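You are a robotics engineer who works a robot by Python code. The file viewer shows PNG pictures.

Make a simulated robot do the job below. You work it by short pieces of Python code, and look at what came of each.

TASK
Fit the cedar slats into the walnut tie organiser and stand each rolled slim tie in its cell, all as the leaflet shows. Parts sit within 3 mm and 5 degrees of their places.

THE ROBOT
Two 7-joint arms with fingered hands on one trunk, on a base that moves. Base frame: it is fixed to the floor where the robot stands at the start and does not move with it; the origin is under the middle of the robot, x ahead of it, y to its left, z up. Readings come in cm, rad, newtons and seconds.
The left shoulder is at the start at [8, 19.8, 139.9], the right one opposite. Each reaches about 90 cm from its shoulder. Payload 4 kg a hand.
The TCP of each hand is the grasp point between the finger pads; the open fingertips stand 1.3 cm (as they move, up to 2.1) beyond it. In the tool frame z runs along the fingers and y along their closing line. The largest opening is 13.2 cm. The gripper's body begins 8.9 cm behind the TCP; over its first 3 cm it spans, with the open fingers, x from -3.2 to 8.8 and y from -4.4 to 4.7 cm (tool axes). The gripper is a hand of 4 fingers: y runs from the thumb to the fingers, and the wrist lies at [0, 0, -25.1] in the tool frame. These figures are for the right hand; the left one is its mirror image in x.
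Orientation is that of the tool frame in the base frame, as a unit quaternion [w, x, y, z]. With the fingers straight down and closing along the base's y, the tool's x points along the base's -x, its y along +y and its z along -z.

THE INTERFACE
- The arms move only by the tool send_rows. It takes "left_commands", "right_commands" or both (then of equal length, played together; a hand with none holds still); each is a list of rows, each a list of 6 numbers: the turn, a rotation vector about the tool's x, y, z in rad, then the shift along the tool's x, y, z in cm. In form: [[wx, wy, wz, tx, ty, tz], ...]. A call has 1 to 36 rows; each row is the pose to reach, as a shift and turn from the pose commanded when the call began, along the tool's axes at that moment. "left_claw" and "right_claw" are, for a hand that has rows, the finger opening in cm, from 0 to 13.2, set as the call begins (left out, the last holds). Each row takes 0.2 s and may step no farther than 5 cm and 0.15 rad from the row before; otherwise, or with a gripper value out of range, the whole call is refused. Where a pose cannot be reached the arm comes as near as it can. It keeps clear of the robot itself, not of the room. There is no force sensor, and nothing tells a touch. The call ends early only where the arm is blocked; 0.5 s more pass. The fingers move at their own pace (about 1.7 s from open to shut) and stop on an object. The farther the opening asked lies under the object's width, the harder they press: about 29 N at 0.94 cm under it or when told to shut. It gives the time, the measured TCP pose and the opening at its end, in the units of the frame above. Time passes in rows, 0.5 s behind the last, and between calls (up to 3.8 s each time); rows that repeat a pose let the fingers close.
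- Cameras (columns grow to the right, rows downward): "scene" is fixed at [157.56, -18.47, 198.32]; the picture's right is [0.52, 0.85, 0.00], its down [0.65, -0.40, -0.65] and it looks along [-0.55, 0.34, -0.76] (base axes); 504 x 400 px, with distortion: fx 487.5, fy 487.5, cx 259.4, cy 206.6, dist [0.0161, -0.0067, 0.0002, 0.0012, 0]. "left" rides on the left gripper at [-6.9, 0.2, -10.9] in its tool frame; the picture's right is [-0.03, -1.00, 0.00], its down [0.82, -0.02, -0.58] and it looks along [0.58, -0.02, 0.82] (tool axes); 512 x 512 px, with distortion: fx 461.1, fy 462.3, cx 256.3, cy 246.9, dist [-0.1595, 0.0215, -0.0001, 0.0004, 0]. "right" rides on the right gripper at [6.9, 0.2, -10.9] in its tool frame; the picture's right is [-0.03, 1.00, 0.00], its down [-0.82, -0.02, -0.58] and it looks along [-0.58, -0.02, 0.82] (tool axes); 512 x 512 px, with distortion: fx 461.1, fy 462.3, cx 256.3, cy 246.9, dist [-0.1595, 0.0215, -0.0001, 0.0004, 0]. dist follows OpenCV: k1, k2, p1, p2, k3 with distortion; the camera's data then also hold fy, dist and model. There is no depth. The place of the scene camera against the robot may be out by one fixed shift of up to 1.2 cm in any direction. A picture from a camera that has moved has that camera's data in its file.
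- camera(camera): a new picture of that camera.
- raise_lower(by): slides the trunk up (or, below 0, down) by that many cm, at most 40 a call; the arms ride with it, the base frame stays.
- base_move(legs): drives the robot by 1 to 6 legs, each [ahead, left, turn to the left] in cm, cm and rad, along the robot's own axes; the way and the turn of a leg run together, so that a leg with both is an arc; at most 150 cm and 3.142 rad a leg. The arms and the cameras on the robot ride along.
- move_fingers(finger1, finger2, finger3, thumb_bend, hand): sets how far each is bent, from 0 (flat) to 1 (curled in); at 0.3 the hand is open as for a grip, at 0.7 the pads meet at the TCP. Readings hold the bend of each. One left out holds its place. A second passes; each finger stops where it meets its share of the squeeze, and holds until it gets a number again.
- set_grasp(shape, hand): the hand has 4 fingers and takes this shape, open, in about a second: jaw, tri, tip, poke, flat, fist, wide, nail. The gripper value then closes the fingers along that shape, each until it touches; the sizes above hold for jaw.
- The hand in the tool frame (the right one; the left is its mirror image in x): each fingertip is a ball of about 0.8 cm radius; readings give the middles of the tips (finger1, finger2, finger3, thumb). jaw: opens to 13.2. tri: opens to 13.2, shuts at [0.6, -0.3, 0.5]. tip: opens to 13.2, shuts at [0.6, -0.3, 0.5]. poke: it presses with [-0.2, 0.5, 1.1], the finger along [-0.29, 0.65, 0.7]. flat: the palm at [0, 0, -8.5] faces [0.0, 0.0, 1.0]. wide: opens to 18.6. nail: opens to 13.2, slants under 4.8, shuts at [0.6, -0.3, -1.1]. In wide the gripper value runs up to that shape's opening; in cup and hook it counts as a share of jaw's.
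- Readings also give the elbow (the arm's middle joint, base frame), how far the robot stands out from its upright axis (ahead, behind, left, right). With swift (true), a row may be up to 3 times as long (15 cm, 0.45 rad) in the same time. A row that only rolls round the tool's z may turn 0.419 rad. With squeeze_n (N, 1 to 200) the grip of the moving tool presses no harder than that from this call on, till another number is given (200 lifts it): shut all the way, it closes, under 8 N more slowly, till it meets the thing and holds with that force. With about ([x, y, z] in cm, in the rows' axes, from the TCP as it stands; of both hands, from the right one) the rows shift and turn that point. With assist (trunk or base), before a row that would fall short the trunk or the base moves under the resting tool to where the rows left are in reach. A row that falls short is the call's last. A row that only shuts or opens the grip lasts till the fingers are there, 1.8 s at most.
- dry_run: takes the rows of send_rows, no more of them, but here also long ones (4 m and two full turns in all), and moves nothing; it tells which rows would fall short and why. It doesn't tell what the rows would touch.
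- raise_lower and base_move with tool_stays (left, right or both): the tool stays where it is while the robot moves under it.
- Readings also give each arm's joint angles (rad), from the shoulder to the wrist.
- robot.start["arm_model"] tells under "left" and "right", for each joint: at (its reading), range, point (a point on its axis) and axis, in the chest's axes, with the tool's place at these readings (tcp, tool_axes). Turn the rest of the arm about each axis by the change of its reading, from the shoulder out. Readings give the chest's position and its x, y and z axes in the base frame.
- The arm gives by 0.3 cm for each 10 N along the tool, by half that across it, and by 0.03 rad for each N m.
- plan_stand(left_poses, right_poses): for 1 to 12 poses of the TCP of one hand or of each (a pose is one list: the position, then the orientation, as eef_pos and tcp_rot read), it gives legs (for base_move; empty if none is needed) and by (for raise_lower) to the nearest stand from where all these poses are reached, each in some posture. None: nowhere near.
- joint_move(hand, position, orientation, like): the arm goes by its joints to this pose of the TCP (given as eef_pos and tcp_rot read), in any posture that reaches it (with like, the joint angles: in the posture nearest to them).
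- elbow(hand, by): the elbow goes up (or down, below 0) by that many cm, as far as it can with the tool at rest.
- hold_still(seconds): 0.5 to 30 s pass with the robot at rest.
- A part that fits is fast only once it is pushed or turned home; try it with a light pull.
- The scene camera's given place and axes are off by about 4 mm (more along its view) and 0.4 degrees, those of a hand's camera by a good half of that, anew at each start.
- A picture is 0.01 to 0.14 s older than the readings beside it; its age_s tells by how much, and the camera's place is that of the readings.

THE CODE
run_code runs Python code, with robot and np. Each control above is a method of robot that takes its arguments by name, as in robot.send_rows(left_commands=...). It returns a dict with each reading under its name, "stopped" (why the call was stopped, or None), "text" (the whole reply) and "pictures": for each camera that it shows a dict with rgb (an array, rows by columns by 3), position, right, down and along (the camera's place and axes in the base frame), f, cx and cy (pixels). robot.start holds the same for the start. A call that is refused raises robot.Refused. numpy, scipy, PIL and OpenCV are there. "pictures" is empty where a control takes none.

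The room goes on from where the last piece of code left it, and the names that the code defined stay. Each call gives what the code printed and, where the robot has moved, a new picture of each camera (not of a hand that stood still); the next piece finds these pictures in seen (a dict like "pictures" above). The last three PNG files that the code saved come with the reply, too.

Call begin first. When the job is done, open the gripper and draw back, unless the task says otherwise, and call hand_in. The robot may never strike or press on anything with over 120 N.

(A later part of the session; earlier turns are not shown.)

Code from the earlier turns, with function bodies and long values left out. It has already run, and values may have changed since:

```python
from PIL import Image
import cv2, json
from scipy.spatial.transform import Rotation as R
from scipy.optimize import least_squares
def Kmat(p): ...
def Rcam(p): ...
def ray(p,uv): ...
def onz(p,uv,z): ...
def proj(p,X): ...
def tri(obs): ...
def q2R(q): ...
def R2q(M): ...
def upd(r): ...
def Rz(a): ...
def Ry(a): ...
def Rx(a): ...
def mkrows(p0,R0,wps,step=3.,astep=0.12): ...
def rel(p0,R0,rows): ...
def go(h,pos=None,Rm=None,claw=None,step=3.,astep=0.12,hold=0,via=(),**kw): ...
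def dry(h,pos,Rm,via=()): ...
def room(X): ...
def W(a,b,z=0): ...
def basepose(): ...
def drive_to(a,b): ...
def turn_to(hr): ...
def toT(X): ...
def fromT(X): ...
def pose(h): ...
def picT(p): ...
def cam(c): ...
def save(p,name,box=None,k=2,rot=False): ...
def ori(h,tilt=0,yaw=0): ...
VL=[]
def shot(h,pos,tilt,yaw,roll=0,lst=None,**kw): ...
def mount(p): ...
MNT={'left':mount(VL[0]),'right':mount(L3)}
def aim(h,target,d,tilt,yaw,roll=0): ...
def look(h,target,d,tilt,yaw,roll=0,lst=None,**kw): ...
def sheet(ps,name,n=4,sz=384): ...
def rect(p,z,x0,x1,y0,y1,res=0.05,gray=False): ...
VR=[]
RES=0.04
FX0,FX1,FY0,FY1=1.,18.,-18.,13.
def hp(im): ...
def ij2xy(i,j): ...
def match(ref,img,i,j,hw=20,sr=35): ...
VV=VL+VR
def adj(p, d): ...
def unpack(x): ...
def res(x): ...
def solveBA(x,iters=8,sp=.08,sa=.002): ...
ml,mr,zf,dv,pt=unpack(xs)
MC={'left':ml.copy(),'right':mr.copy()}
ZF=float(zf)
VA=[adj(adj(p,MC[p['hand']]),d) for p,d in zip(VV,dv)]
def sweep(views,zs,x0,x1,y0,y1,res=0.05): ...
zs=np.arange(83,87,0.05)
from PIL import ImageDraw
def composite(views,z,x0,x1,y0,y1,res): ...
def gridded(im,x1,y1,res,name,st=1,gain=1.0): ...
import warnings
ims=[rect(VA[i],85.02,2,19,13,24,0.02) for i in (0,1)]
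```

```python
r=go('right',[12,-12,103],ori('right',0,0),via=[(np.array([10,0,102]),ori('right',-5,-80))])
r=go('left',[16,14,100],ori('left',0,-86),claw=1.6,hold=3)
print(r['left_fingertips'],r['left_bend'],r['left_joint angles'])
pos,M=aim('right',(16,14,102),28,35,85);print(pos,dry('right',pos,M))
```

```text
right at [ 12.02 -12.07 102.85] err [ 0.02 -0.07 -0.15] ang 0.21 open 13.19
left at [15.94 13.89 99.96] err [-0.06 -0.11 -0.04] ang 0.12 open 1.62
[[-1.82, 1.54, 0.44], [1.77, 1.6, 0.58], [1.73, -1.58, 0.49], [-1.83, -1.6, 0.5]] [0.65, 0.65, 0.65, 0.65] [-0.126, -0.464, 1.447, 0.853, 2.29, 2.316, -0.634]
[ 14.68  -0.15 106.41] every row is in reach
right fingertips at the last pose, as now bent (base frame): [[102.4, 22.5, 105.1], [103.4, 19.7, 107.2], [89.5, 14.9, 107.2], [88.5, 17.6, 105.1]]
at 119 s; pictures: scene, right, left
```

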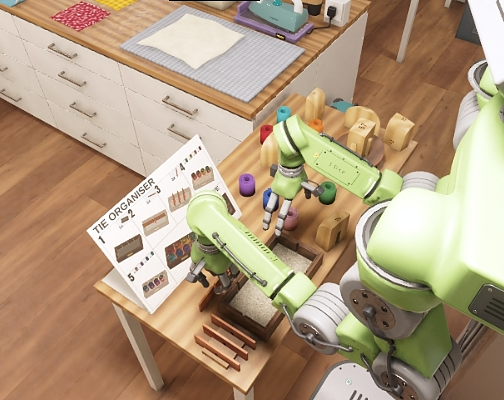

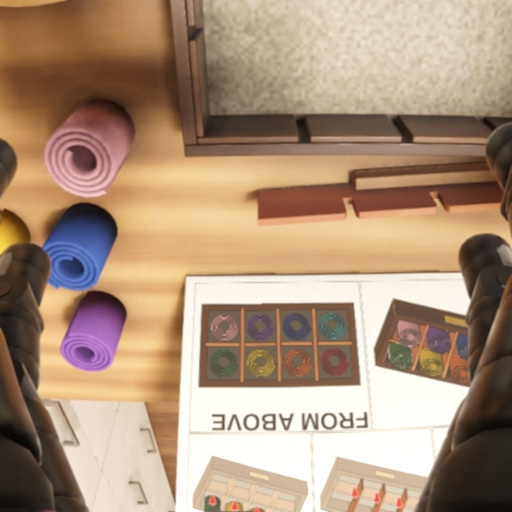

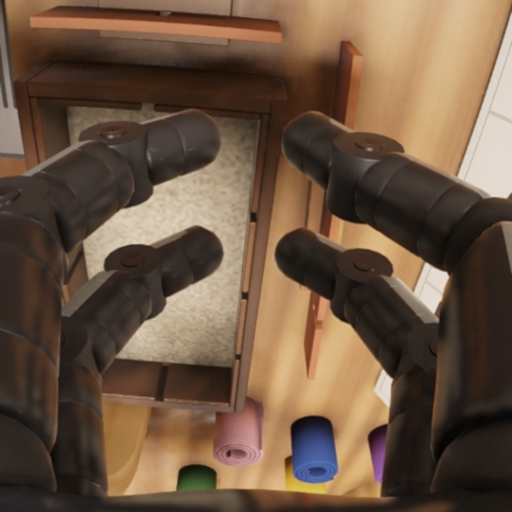

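```python
pos,M=aim('right',(16,14,103),30,40,90);print(pos,dry('right',pos,M))
r=go('right',pos,M,via=[(np.array([14,-10,106]),ori('right',20,60))],hold=1)
def camc(h):
    p=cam(h); return adj(p,MC[h])
Sd=camc('right')
def rect_plane(p,O,U,V,u0,u1,v0,v1,res):
    us=np.arange(u0,u1,res);vs=np.arange(v1,v0,-res)
    Vg,Ug=np.meshgrid(vs,us,indexing='ij')
    X=np.array(O)+Ug.ravel()[:,None]*np.array(U)+Vg.ravel()[:,None]*np.array(V)
    uv=proj(p,X).astype(np.float32)
    return cv2.remap(p['rgb'],uv[:,0].reshape(Ug.shape),uv[:,1].reshape(Ug.shape),cv2.INTER_CUBIC)
def fingerview(Sd,name):
    t,M=pose('left')
    im=rect_plane(Sd,t+M[:,0]*1.8,M[:,1],-M[:,2],-9,9,-3,13,0.02)
    I=Image.fromarray(im);d=ImageDraw.Draw(I)
    for u in range(-9,10): d.line([((u+9)*50,0),((u+9)*50,800)],fill=(0,160,255) if u else (255,0,0))
    for v in range(-3,14): d.line([(0,(13-v)*50),(900,(13-v)*50)],fill=(0,160,255) if v else (255,0,0))
    I.save(name)
fingerview(Sd,'a.png')
```

```text
[ 15.89  -2.48 106.66] every row is in reach
right fingertips at the last pose, as now bent (base frame): [[100.1, 24.6, 105.3], [101.2, 22.1, 107.6], [87.8, 16.0, 107.6], [86.6, 18.5, 105.3]]
right at [ 15.91  -2.33 106.75] err [0.02 0.14 0.09] ang 0.36 open 13.19
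at 123 s; pictures: scene, right, a.png
```

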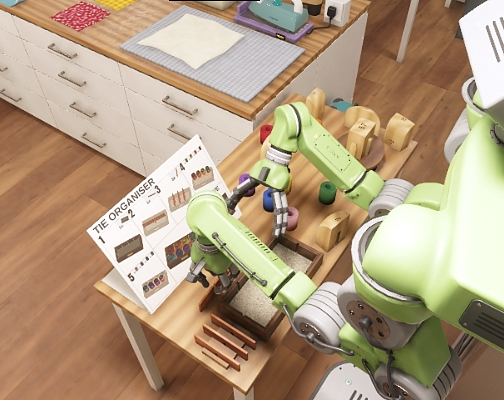

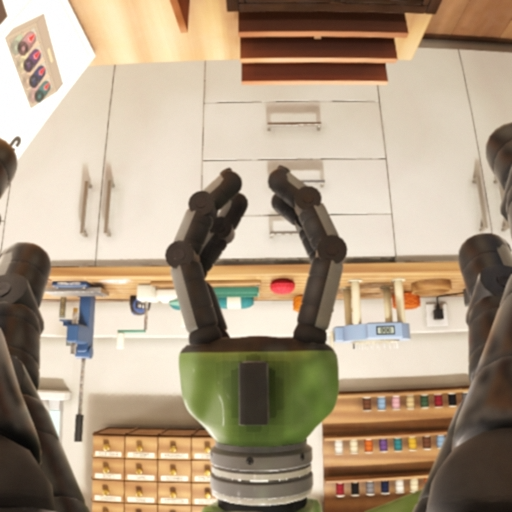

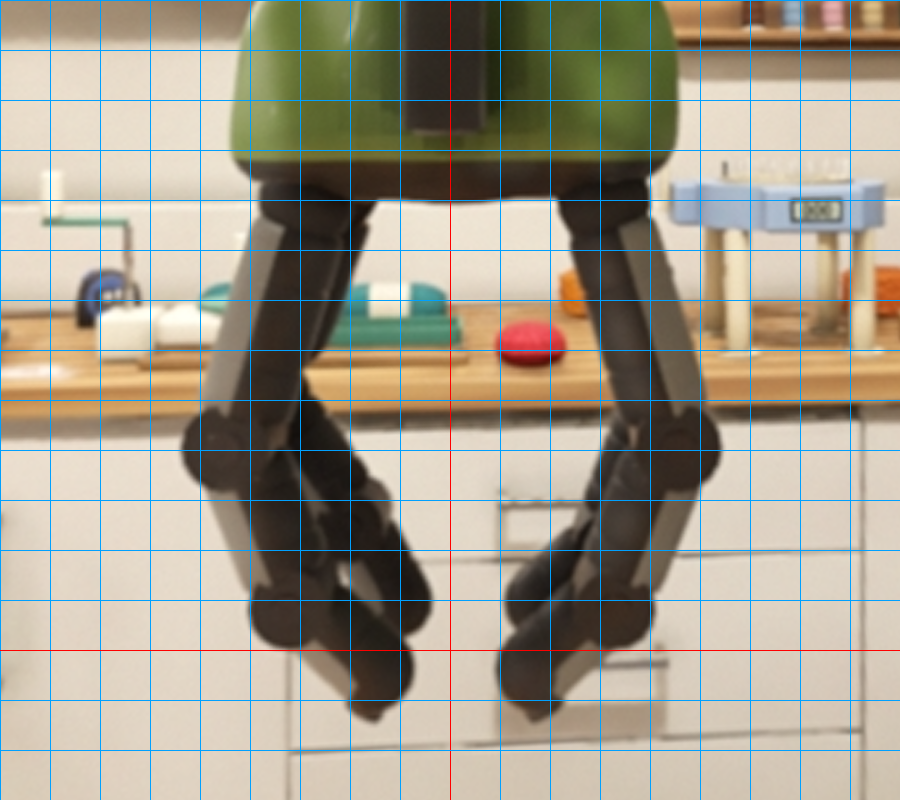

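```python
ims=[]
for op in (0.5,1.1,4.2,5.4):
    r=go('left',claw=op,hold=6);print(r['left_fingertips'],r['left_bend'])
    Sd=camc('right');fingerview(Sd,'t.png');ims.append(Image.open('t.png').crop((50,350,850,760)).copy())
S=Image.new('RGB',(1600,820))
for i,I in enumerate(ims): S.paste(I,((i%2)*800,(i//2)*410))
S.save('t.png')
```

```text
left at [15.94 13.89 99.96] err [-0.   -0.01  0.  ] ang 0.11 open 0.48
[[-1.74, 1.01, 0.54], [1.76, 1.0, 0.58], [1.76, -0.94, 0.55], [-1.77, -1.01, 0.5]] [0.69, 0.69, 0.69, 0.69]
left at [15.94 13.89 99.96] err [0. 0. 0.] ang 0.0 open 1.07
[[-1.74, 1.29, 0.56], [1.89, 1.33, 0.49], [1.84, -1.29, 0.44], [-1.76, -1.24, 0.47]] [0.67, 0.67, 0.67, 0.67]
left at [15.94 13.89 99.96] err [0. 0. 0.] ang 0.0 open 4.18
[[-1.86, 2.94, 0.49], [1.82, 2.89, 0.52], [1.82, -2.93, 0.46], [-1.83, -2.9, 0.47]] [0.57, 0.57, 0.57, 0.58]
left at [15.94 13.89 99.96] err [0. 0. 0.] ang 0.0 open 5.32
[[-1.79, 3.49, 0.55], [1.89, 3.52, 0.55], [1.78, -3.5, 0.49], [-1.73, -3.49, 0.5]] [0.54, 0.54, 0.54, 0.54]
at 130 s; pictures: scene, left, t.png
```

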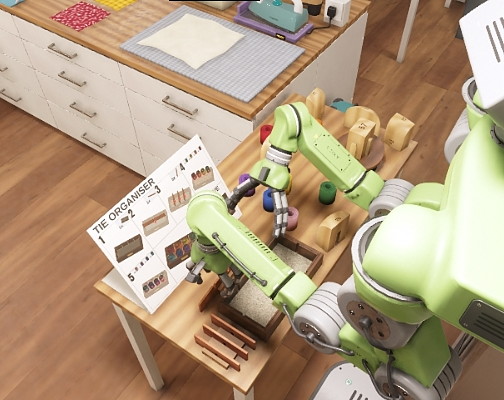

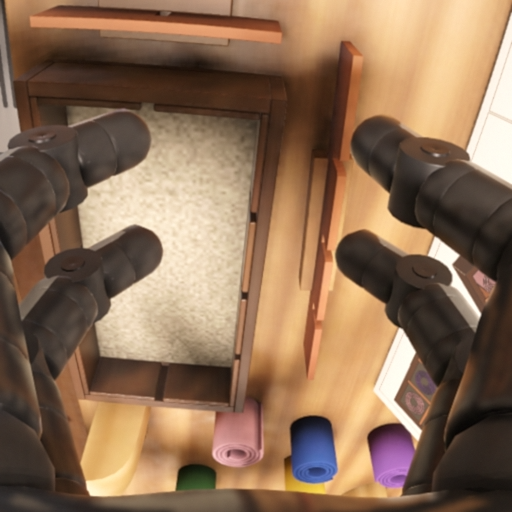

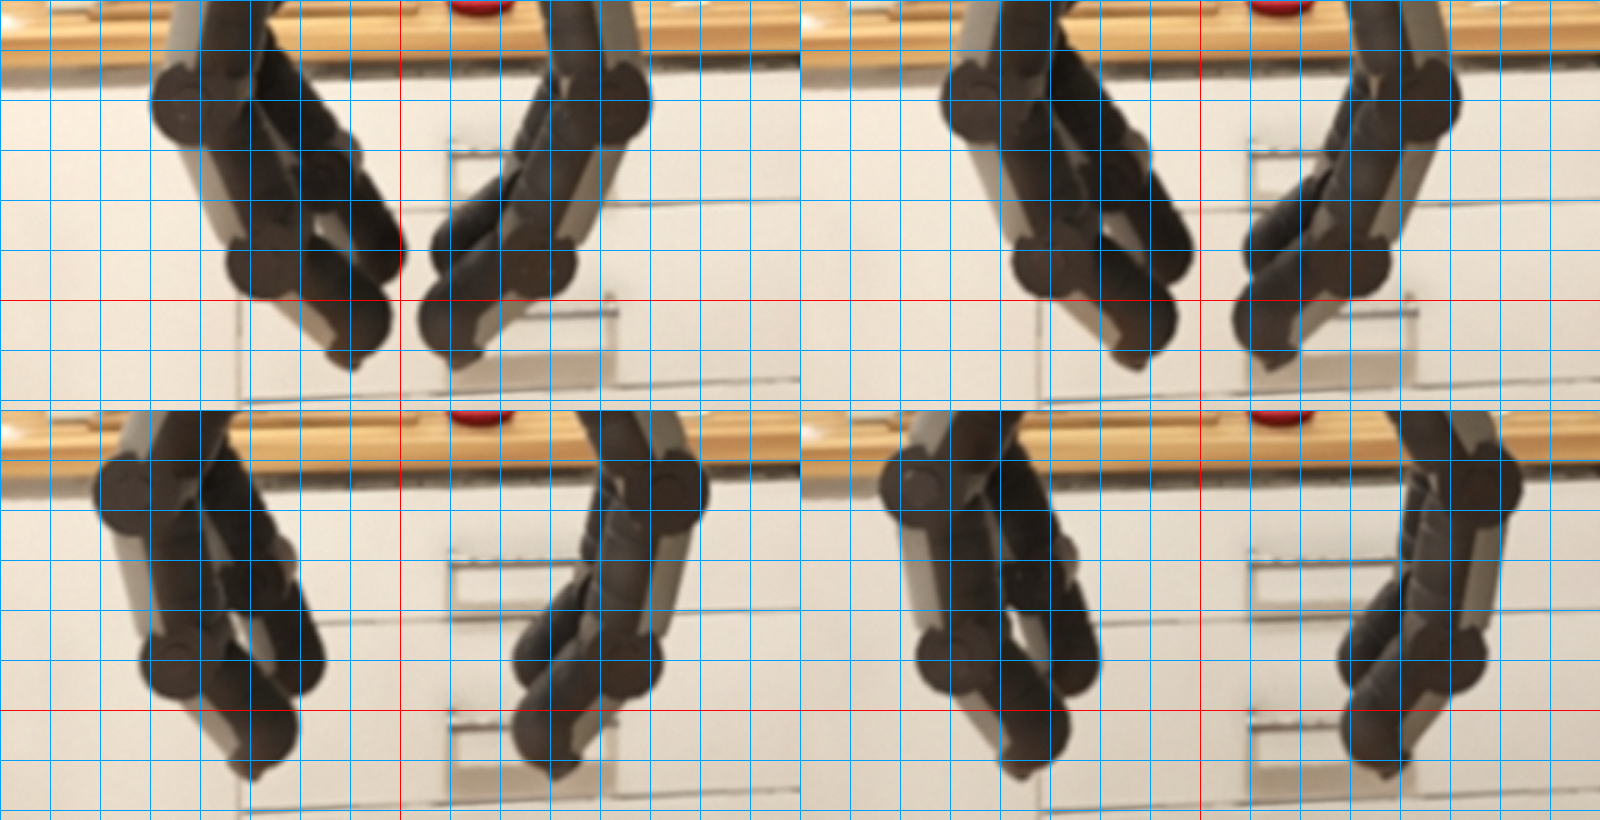

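```python
# mount (tool <- camera), averaged, with the calibrated correction
for h,V in (('left',VL),('right',VR)):
    cs=np.array([mount(p)[0] for p in V]);Rs=R.from_matrix([mount(p)[1] for p in V]).mean().as_matrix()
    print(h,cs.mean(0),cs.std(0))
    c=np.array([-6.9 if h=='left' else 6.9,0.2,-10.9]);c=(c+cs.mean(0))/2
    MNT[h]=(c+Rs@MC[h][:3],Rs@R.from_rotvec(MC[h][3:]).as_matrix());print(MNT[h])
def tool_of(p):
    c,Rc=MNT[p['hand']];M=Rcam(p).T@Rc.T
    return np.array(p['position'])-M@c,M
def toolcam(p):
    c,Rc=MNT[p['hand']];q=dict(p);q['position']=c;q['right'],q['down'],q['along']=Rc.T;return q
# felt map
A=[]
for p in VA:
    im=rect(p,ZF,FX0,FX1,FY0,FY1,RES);g=hp(im);g[im.mean(2)<70]=np.nan;A.append(g)
FM=np.nan_to_num(np.nanmedian(A,0)).astype(np.float32)
BOX=dict(c=np.array([10.01,-2.115,0]),yaw=-0.39)
def B2T(b): return BOX['c']+Rz(BOX['yaw'])@np.array(b,float)
def T2B(t): return Rz(-BOX['yaw'])@(np.array(t,float)-BOX['c'])
GR=[(int(round((FX1-x)/RES)),int(round((FY1-y)/RES))) for x in np.arange(4.2,15.9,0.95) for y in np.arange(-14.7,10.6,1.0)]
def localize(p,sr=30,thr=0.72,verbose=True,sp=.15,sa=.004,hw=14):
    q=p
    for rnd in range(2):
        im=hp(rect(q,ZF,FX0,FX1,FY0,FY1,RES));X=[];U=[]
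        for (i,j) in GR:
            m=match(FM,im,i,j,hw=hw,sr=sr if rnd==0 else 6)
            if m and m[2]>thr:
                uv=proj(q,[*ij2xy(m[0],m[1]),ZF])[0]
                if 5<uv[0]<507 and 5<uv[1]<507: X.append([*ij2xy(i,j),ZF]);U.append(uv)
        if len(X)<5:
            print('localize failed',len(X)); return p
        X=np.array(X);U=np.array(U)
        f=lambda d:np.r_[((proj(adj(p,d),X)-U)/0.2).ravel(),d/np.array([sp]*3+[sa]*3)]
        if rnd==0:
            d=least_squares(f,np.zeros(6),loss='soft_l1',x_scale=[1,1,1,.03,.03,.03]).x
        e=np.linalg.norm(proj(adj(p,d),X)-U,axis=1);ok=e<max(0.6,2.5*np.median(e));X=X[ok];U=U[ok]
        d=least_squares(f,d,x_scale=[1,1,1,.03,.03,.03]).x;q=adj(p,d)
    if verbose: print('loc',p['hand'],'n',len(X),'med',np.round(np.median(e),2),'shift',q['position']-p['position'],'rot',np.degrees(Rcam(p).T@d[3:]))
    return q
def overlay(p,segs,name,k=3,box=None,pts=(),rot=True,gain=1.):
    box=box or (0,0,p['rgb'].shape[1],p['rgb'].shape[0])
    I=Image.fromarray(np.clip(p['rgb']*gain,0,255).astype(np.uint8)).crop(box);I=I.resize((int(I.width*k),int(I.height*k)),Image.BICUBIC);d=ImageDraw.Draw(I)
    tf=lambda uv:(uv-np.array(box[:2])+0.5)*k-0.5
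    for sg in segs:
        a,b=np.array(sg[0]),np.array(sg[1]);col=sg[2] if len(sg)>2 else (0,255,255)
        X=a+(b-a)*np.linspace(0,1,14)[:,None];c=(X-p['position'])@Rcam(p).T;ok=(c[:,2]>1)&(np.hypot(c[:,0],c[:,1])<1.1*c[:,2])
        if ok.sum()>1: d.line([tuple(u) for u in tf(proj(p,X[ok]))],fill=col)
    for X in pts:
        u=tf(proj(p,X)[0]);d.ellipse([u[0]-2,u[1]-2,u[0]+2,u[1]+2],fill=(255,0,255))
    if rot: I=I.rotate(180)
    if name: I.save(name)
    return I
def ballsegs(p,c,r=0.8,col=(255,255,0)):
    c=np.array(c);v=c-p['position'];v/=np.linalg.norm(v);a=np.cross(v,[0.3,1,0.2]);a/=np.linalg.norm(a);b=np.cross(v,a)
    P=[c+r*(a*np.cos(t)+b*np.sin(t)) for t in np.linspace(0,2*np.pi,25)];return [(P[i],P[i+1],col) for i in range(24)]
p=camc('left');q=toolcam(p)
overlay(q,sum([ballsegs(q,[sx*1.8,sy*3.5,0.5]) for sx in(-1,1) for sy in(-1,1)],[]),'a.png',k=2.5)
q=localize(p);print(tool_of(q)[0],pose('left')[0])
```

```text
left [ -6.91   0.24 -11.02] [0.07 0.12 0.1 ]
(array([ -6.56,  -0.04, -10.89]), array([[-0.02,  0.81,  0.58],
       [-1.  , -0.02, -0.01],
       [-0.  , -0.58,  0.81]]))
right [  6.98   0.25 -10.95] [0.1  0.08 0.05]
(array([  6.72,   0.33, -10.82]), array([[-0.02, -0.82, -0.58],
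       [ 1.  , -0.02, -0.01],
       [-0.  , -0.58,  0.82]]))
loc left n 219 med 0.06 shift [-0.04  0.05 -0.16] rot [0.01 0.04 0.  ]
[ 15.91  13.81 100.11] [15.94 13.89 99.96]
at 130 s; pictures: a.png
```

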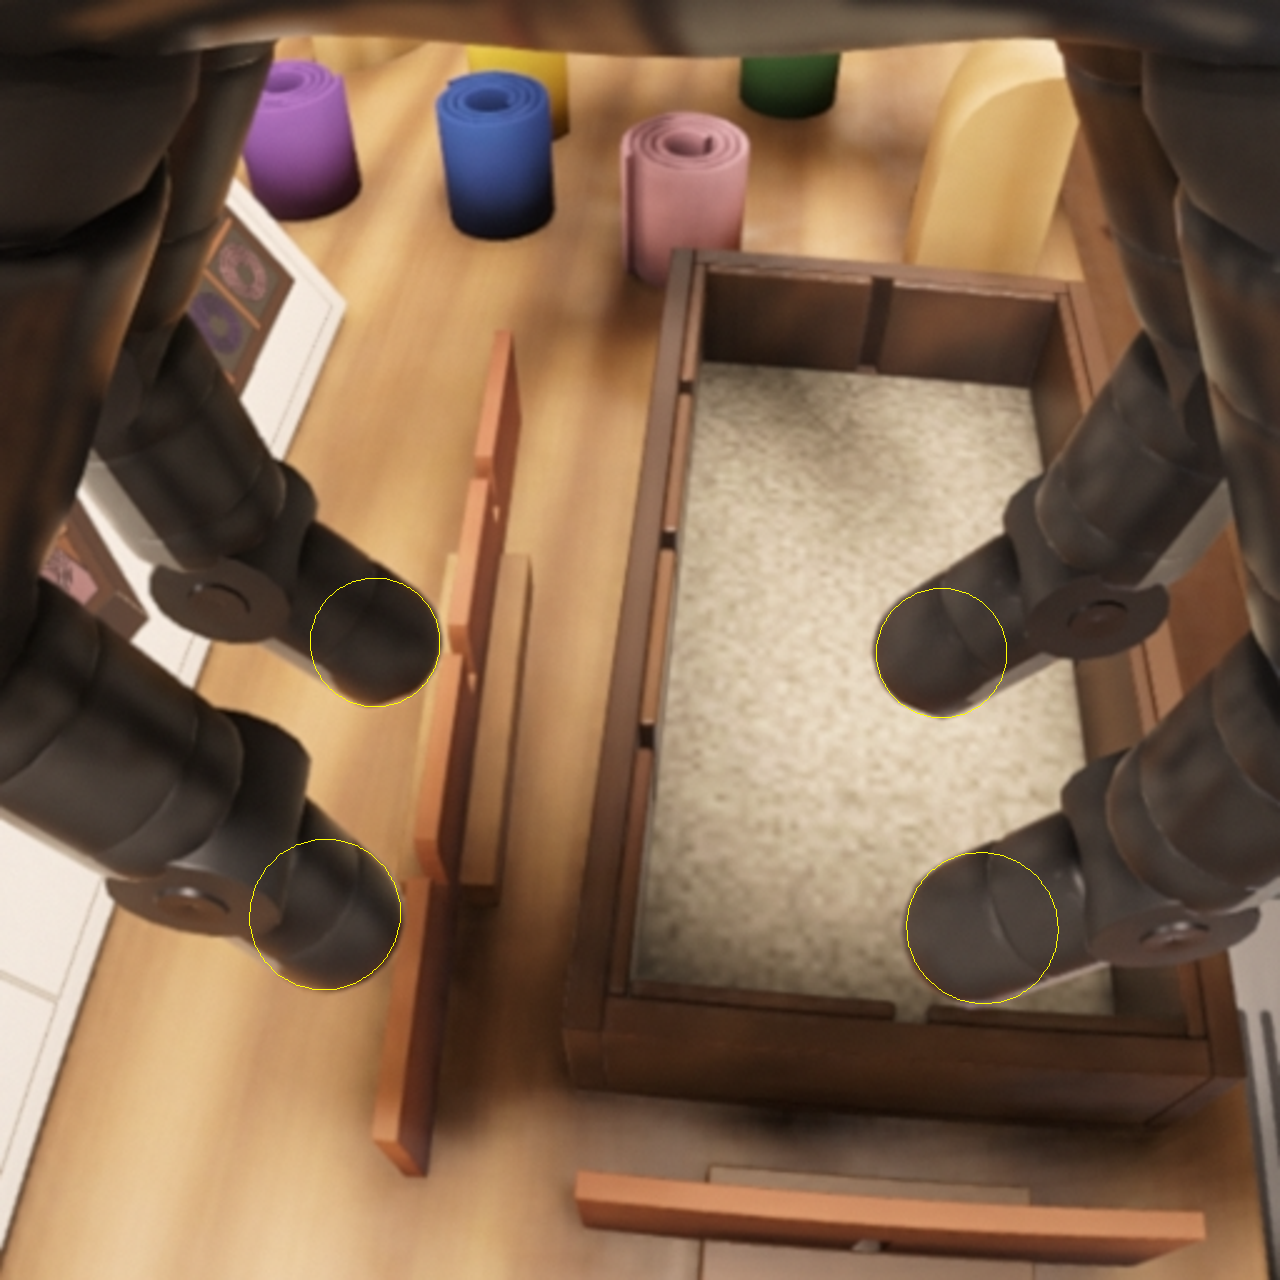

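```python
def nudge(h,d=(0,0,0),rv=(0,0,0),claw=None,step=1.0,hold=1,astep=0.08,quiet=False,**kw):
    p0,R0=pose(h);R1=R.from_rotvec(rv).as_matrix()@R0
    rows=mkrows(p0,R0,[(p0+np.array(d,float),R1)],step,astep);rows+=[rows[-1]]*hold
    a={h+'_commands':rel(p0,R0,rows)}
    if claw is not None: a[h+'_claw']=claw
    r=upd(robot.send_rows(**a,**kw))
    if not quiet: print(h,'now',pose(h)[0],'open',r[h+'_opening'])
    return r
def where(h,**kw):
    q=localize(camc(h),**kw);t,M=tool_of(q);return q,t,M
def servo(h,pos,Rm,n=2,tol=0.03):
    for i in range(n+1):
        q,t,M=where(h);d=np.array(pos)-t;rv=R.from_matrix(Rm@M.T).as_rotvec()
        print(' servo err',d,np.degrees(rv))
        if i==n or (np.abs(d).max()<tol and np.degrees(np.abs(rv)).max()<0.12): break
        nudge(h,d,rv,quiet=True,hold=2)
    return q,t,M
SH=4.2;STH=0.57
def slatsegs(c,M,L,col=(0,255,255),notch=(),top=True):
    # c: centre of the top face; M columns: along, across, up
    P=lambda a,b,z:np.array(c)+M@np.array([a,b,z]);S=[];h=STH/2
    for b in(-h,h):
        S+=[(P(-L/2,b,0),P(L/2,b,0),col),(P(-L/2,b,-SH),P(L/2,b,-SH),col),(P(-L/2,b,0),P(-L/2,b,-SH),col),(P(L/2,b,0),P(L/2,b,-SH),col)]
    for a in(-L/2,L/2): S+=[(P(a,-h,0),P(a,h,0),col),(P(a,-h,-SH),P(a,h,-SH),col)]
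    for n_ in notch:
        for a in(n_-.5,n_+.5): S.append((P(a,-h,0),P(a,h,0),col))
    return S
LSc=np.array([22.485,1.60,85.02]);LSM=Rz(93.7);LL=27.3
r=go('right',[14,-20,100],ori('right',8,85))
RLs=ori('left',0,-86.3)
r=go('left',[22.485,1.6,89],RLs,claw=1.9,via=[(np.array([22.485,1.6,96]),RLs)],hold=2)
q,t,M=servo('left',[22.485,1.6,89],RLs)
overlay(q,slatsegs(LSc,LSM,LL,notch=(-6.79,0,6.79)),'a.png',k=2.5)
w=localize(camc('right'));overlay(w,slatsegs(LSc,LSM,LL,notch=(-6.79,0,6.79)),'b.png',k=2.5);
```

```text
right at [ 14.15 -20.12 100.01] err [ 0.15 -0.12  0.01] ang 0.4 open 13.19
left at [22.56  1.63 89.31] err [0.08 0.03 0.31] ang 0.4 open 1.97
loc left n 8 med 0.23 shift [-0.08 -0.03  0.11] rot [-0.01  0.07 -0.08]
 servo err [-0.09 -0.09 -0.39] [-0.1   0.2   0.06]
loc left n 6 med 0.43 shift [-0.13  0.13  0.03] rot [ 0.08  0.15 -0.17]
 servo err [-0.01 -0.01  0.15] [-0.18  0.18  0.22]
loc left n 7 med 0.07 shift [-0.01  0.05  0.04] rot [0.06 0.05 0.02]
 servo err [ 0.04 -0.   -0.03] [ 0.05 -0.13  0.05]
loc right n 303 med 0.06 shift [ 0.08 -0.1  -0.09] rot [ 0.02 -0.02 -0.05]
at 136 s; pictures: scene, right, left, a.png, b.png
```

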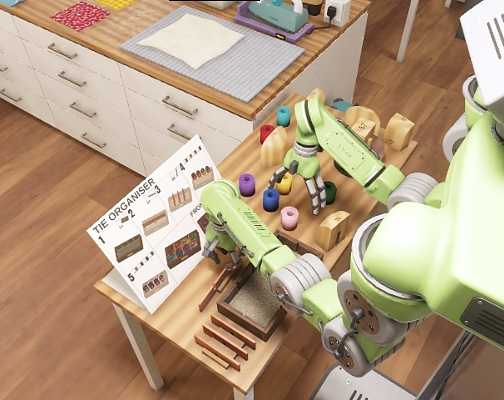

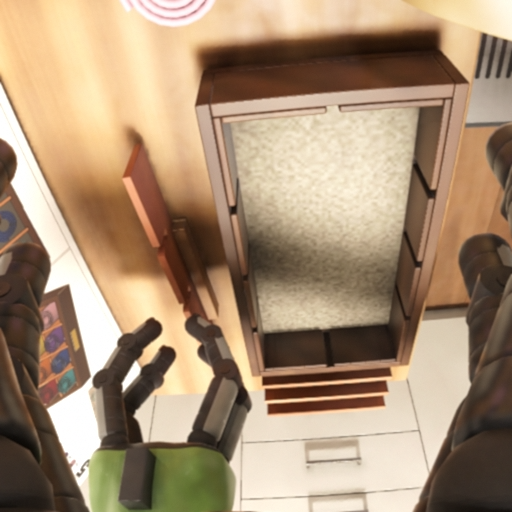

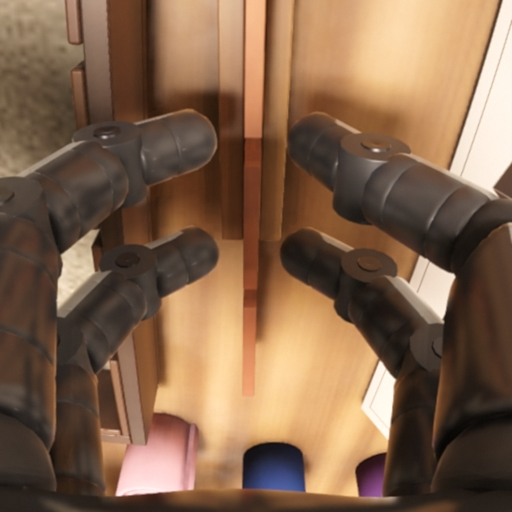

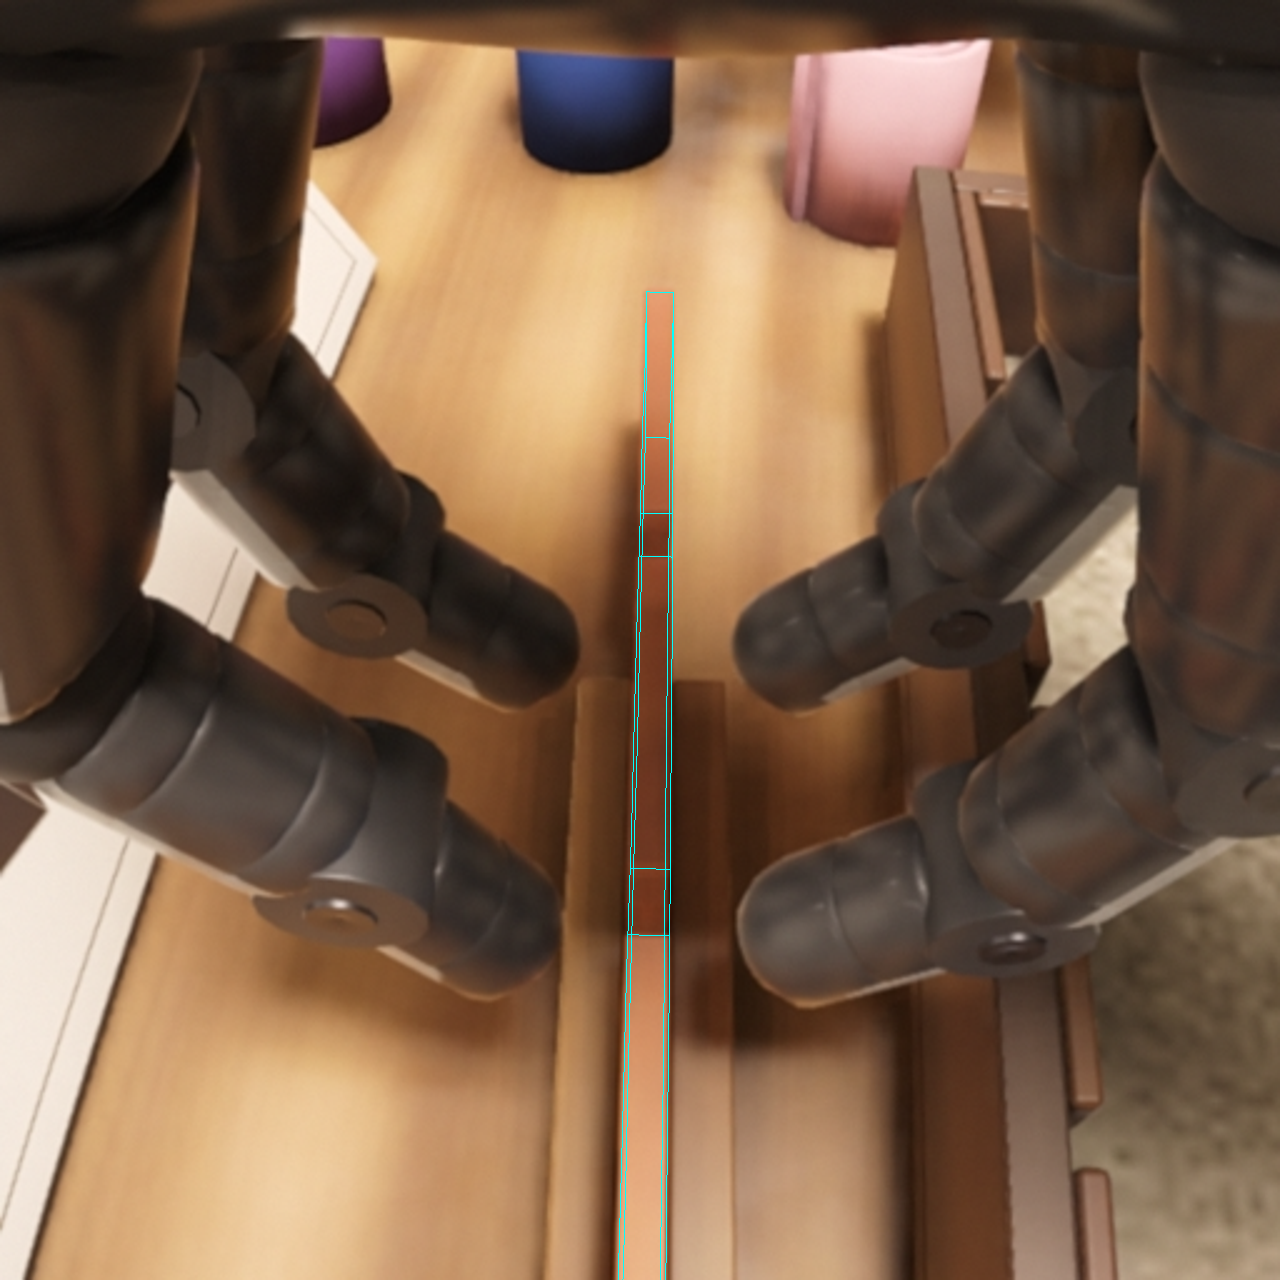

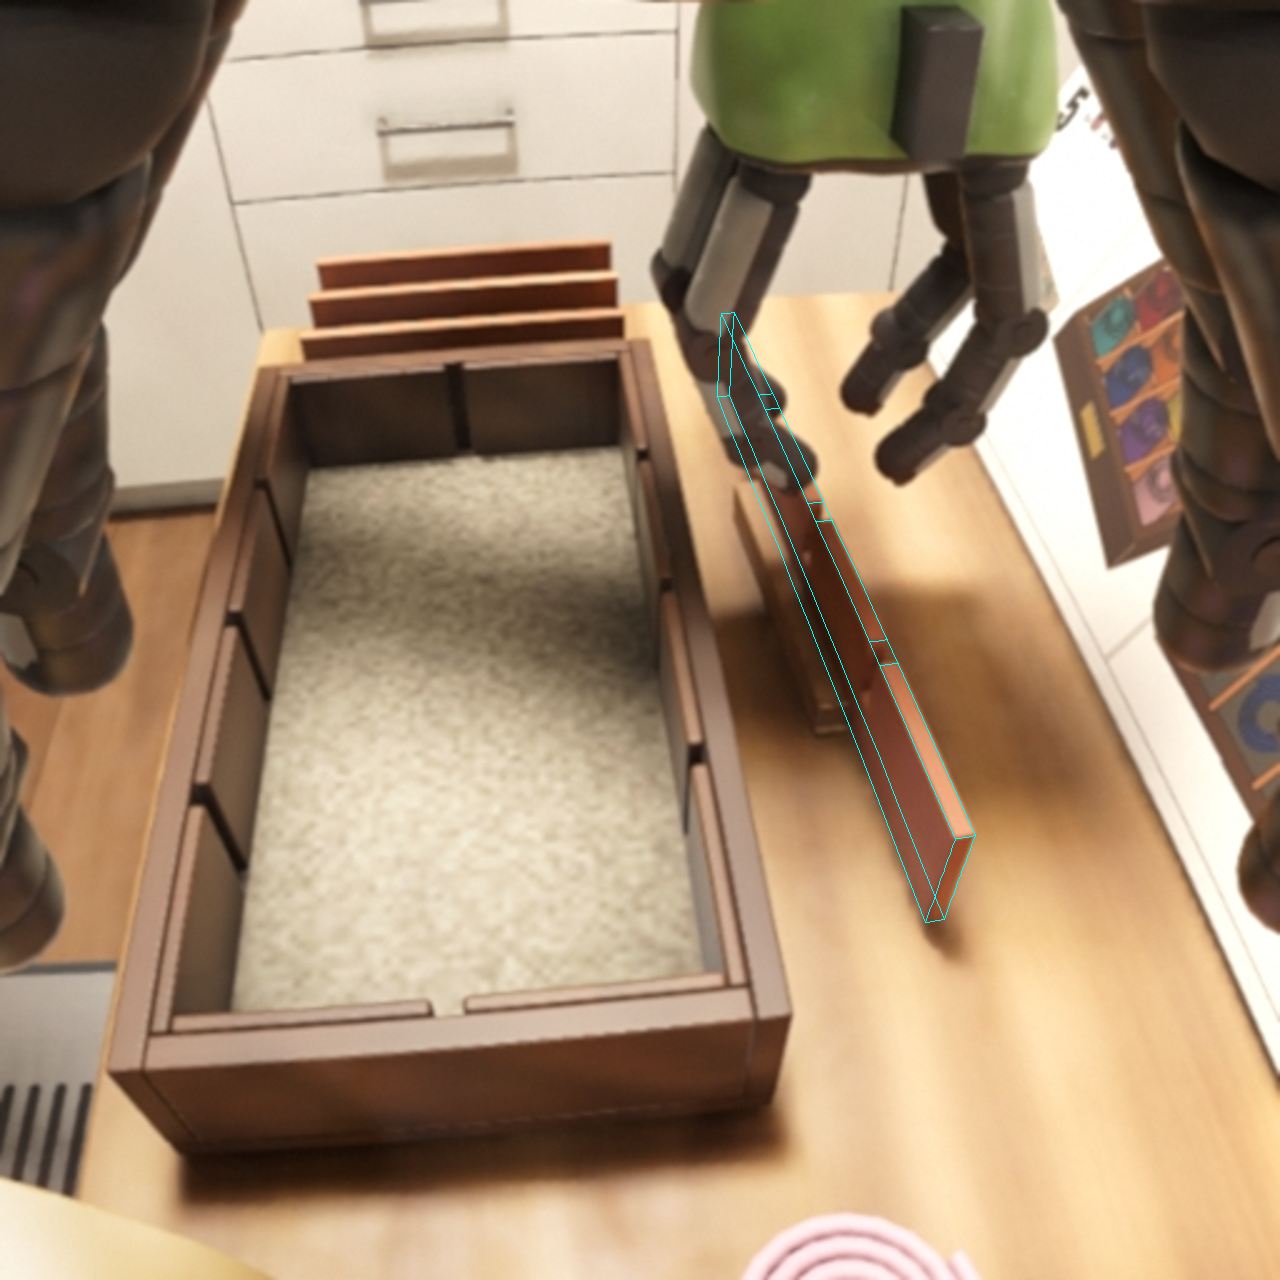

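```python
nudge('left',(0,0,-4.55),step=1.0,hold=2)
q=camc('left');print(tool_of(q)[0])
overlay(q,slatsegs(LSc,LSM,LL,notch=(-6.79,0,6.79)),'a.png',k=2);
```

```text
left now [22.42  1.42 84.34] open 1.97
[22.39  1.4  84.52]
at 138 s; pictures: scene, left, a.png
```

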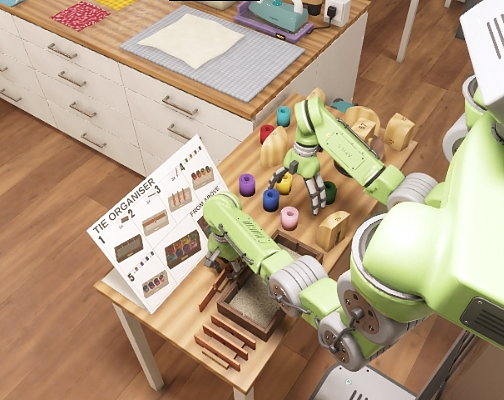

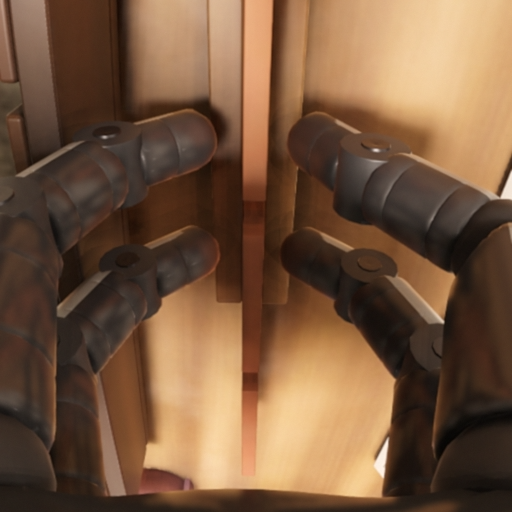

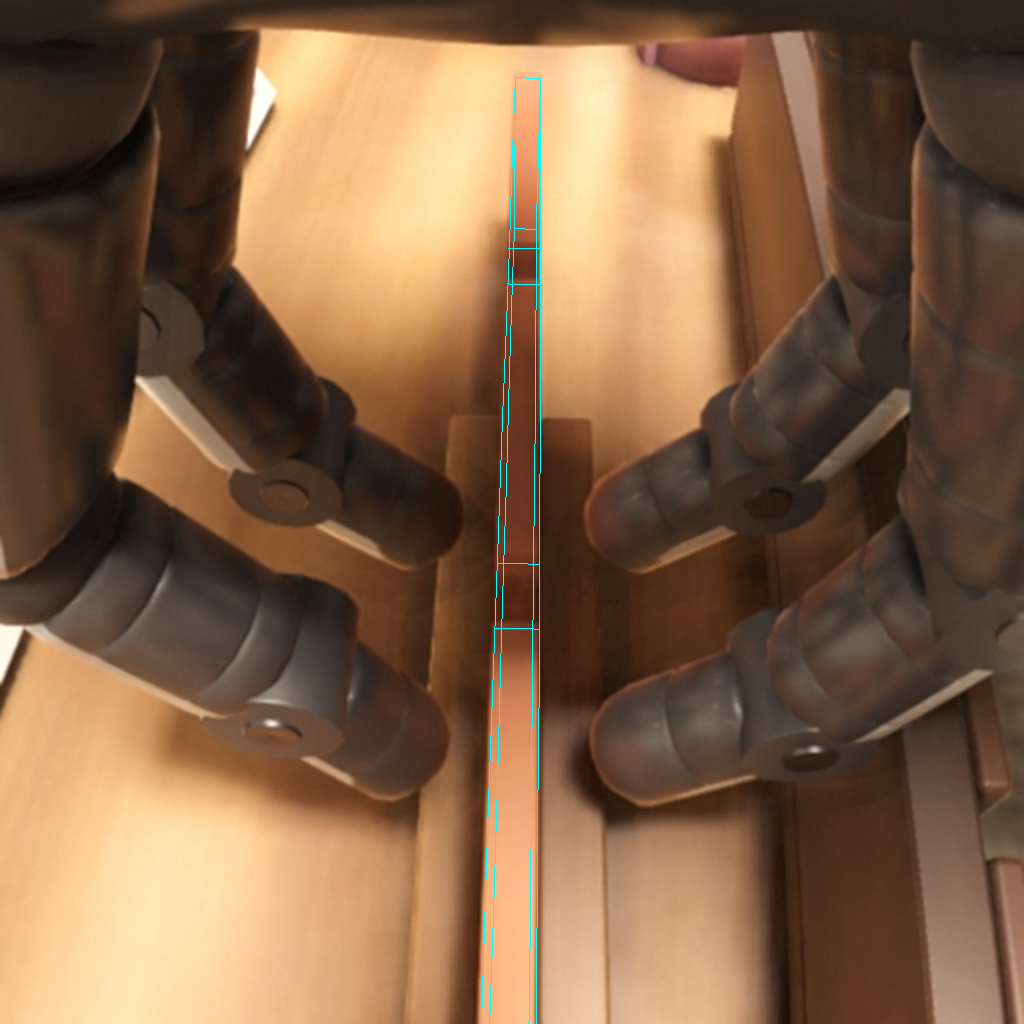

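```python
nudge('left',(0.08,0.12,0),hold=1)
r=nudge('left',claw=0,hold=6,squeeze_n=16);print(r['left_fingertips'])
G0=camc('left');save(G0,'a.png',rot=True)
r=nudge('left',(0,0,2),step=0.5,hold=1)
r=nudge('left',(0,0,4.5),step=1.2,hold=2)
G1=camc('left');save(G1,'b.png',rot=True)
w=localize(camc('right'));save(w,'c.png',rot=True)
```

```text
left now [22.58  1.54 84.43] open 1.98
left now [22.58  1.54 84.42] open 0.16
[[-1.82, 0.81, 0.49], [1.83, 0.82, 0.41], [1.81, -0.79, 0.52], [-1.73, -0.84, 0.47]]
left now [22.56  1.74 86.41] open 0.16
left now [22.48  1.62 90.79] open 0.16
loc right n 303 med 0.06 shift [ 0.07 -0.1  -0.1 ] rot [ 0.02 -0.03 -0.06]
at 143 s; pictures: scene, left, a.png, b.png, c.png
```

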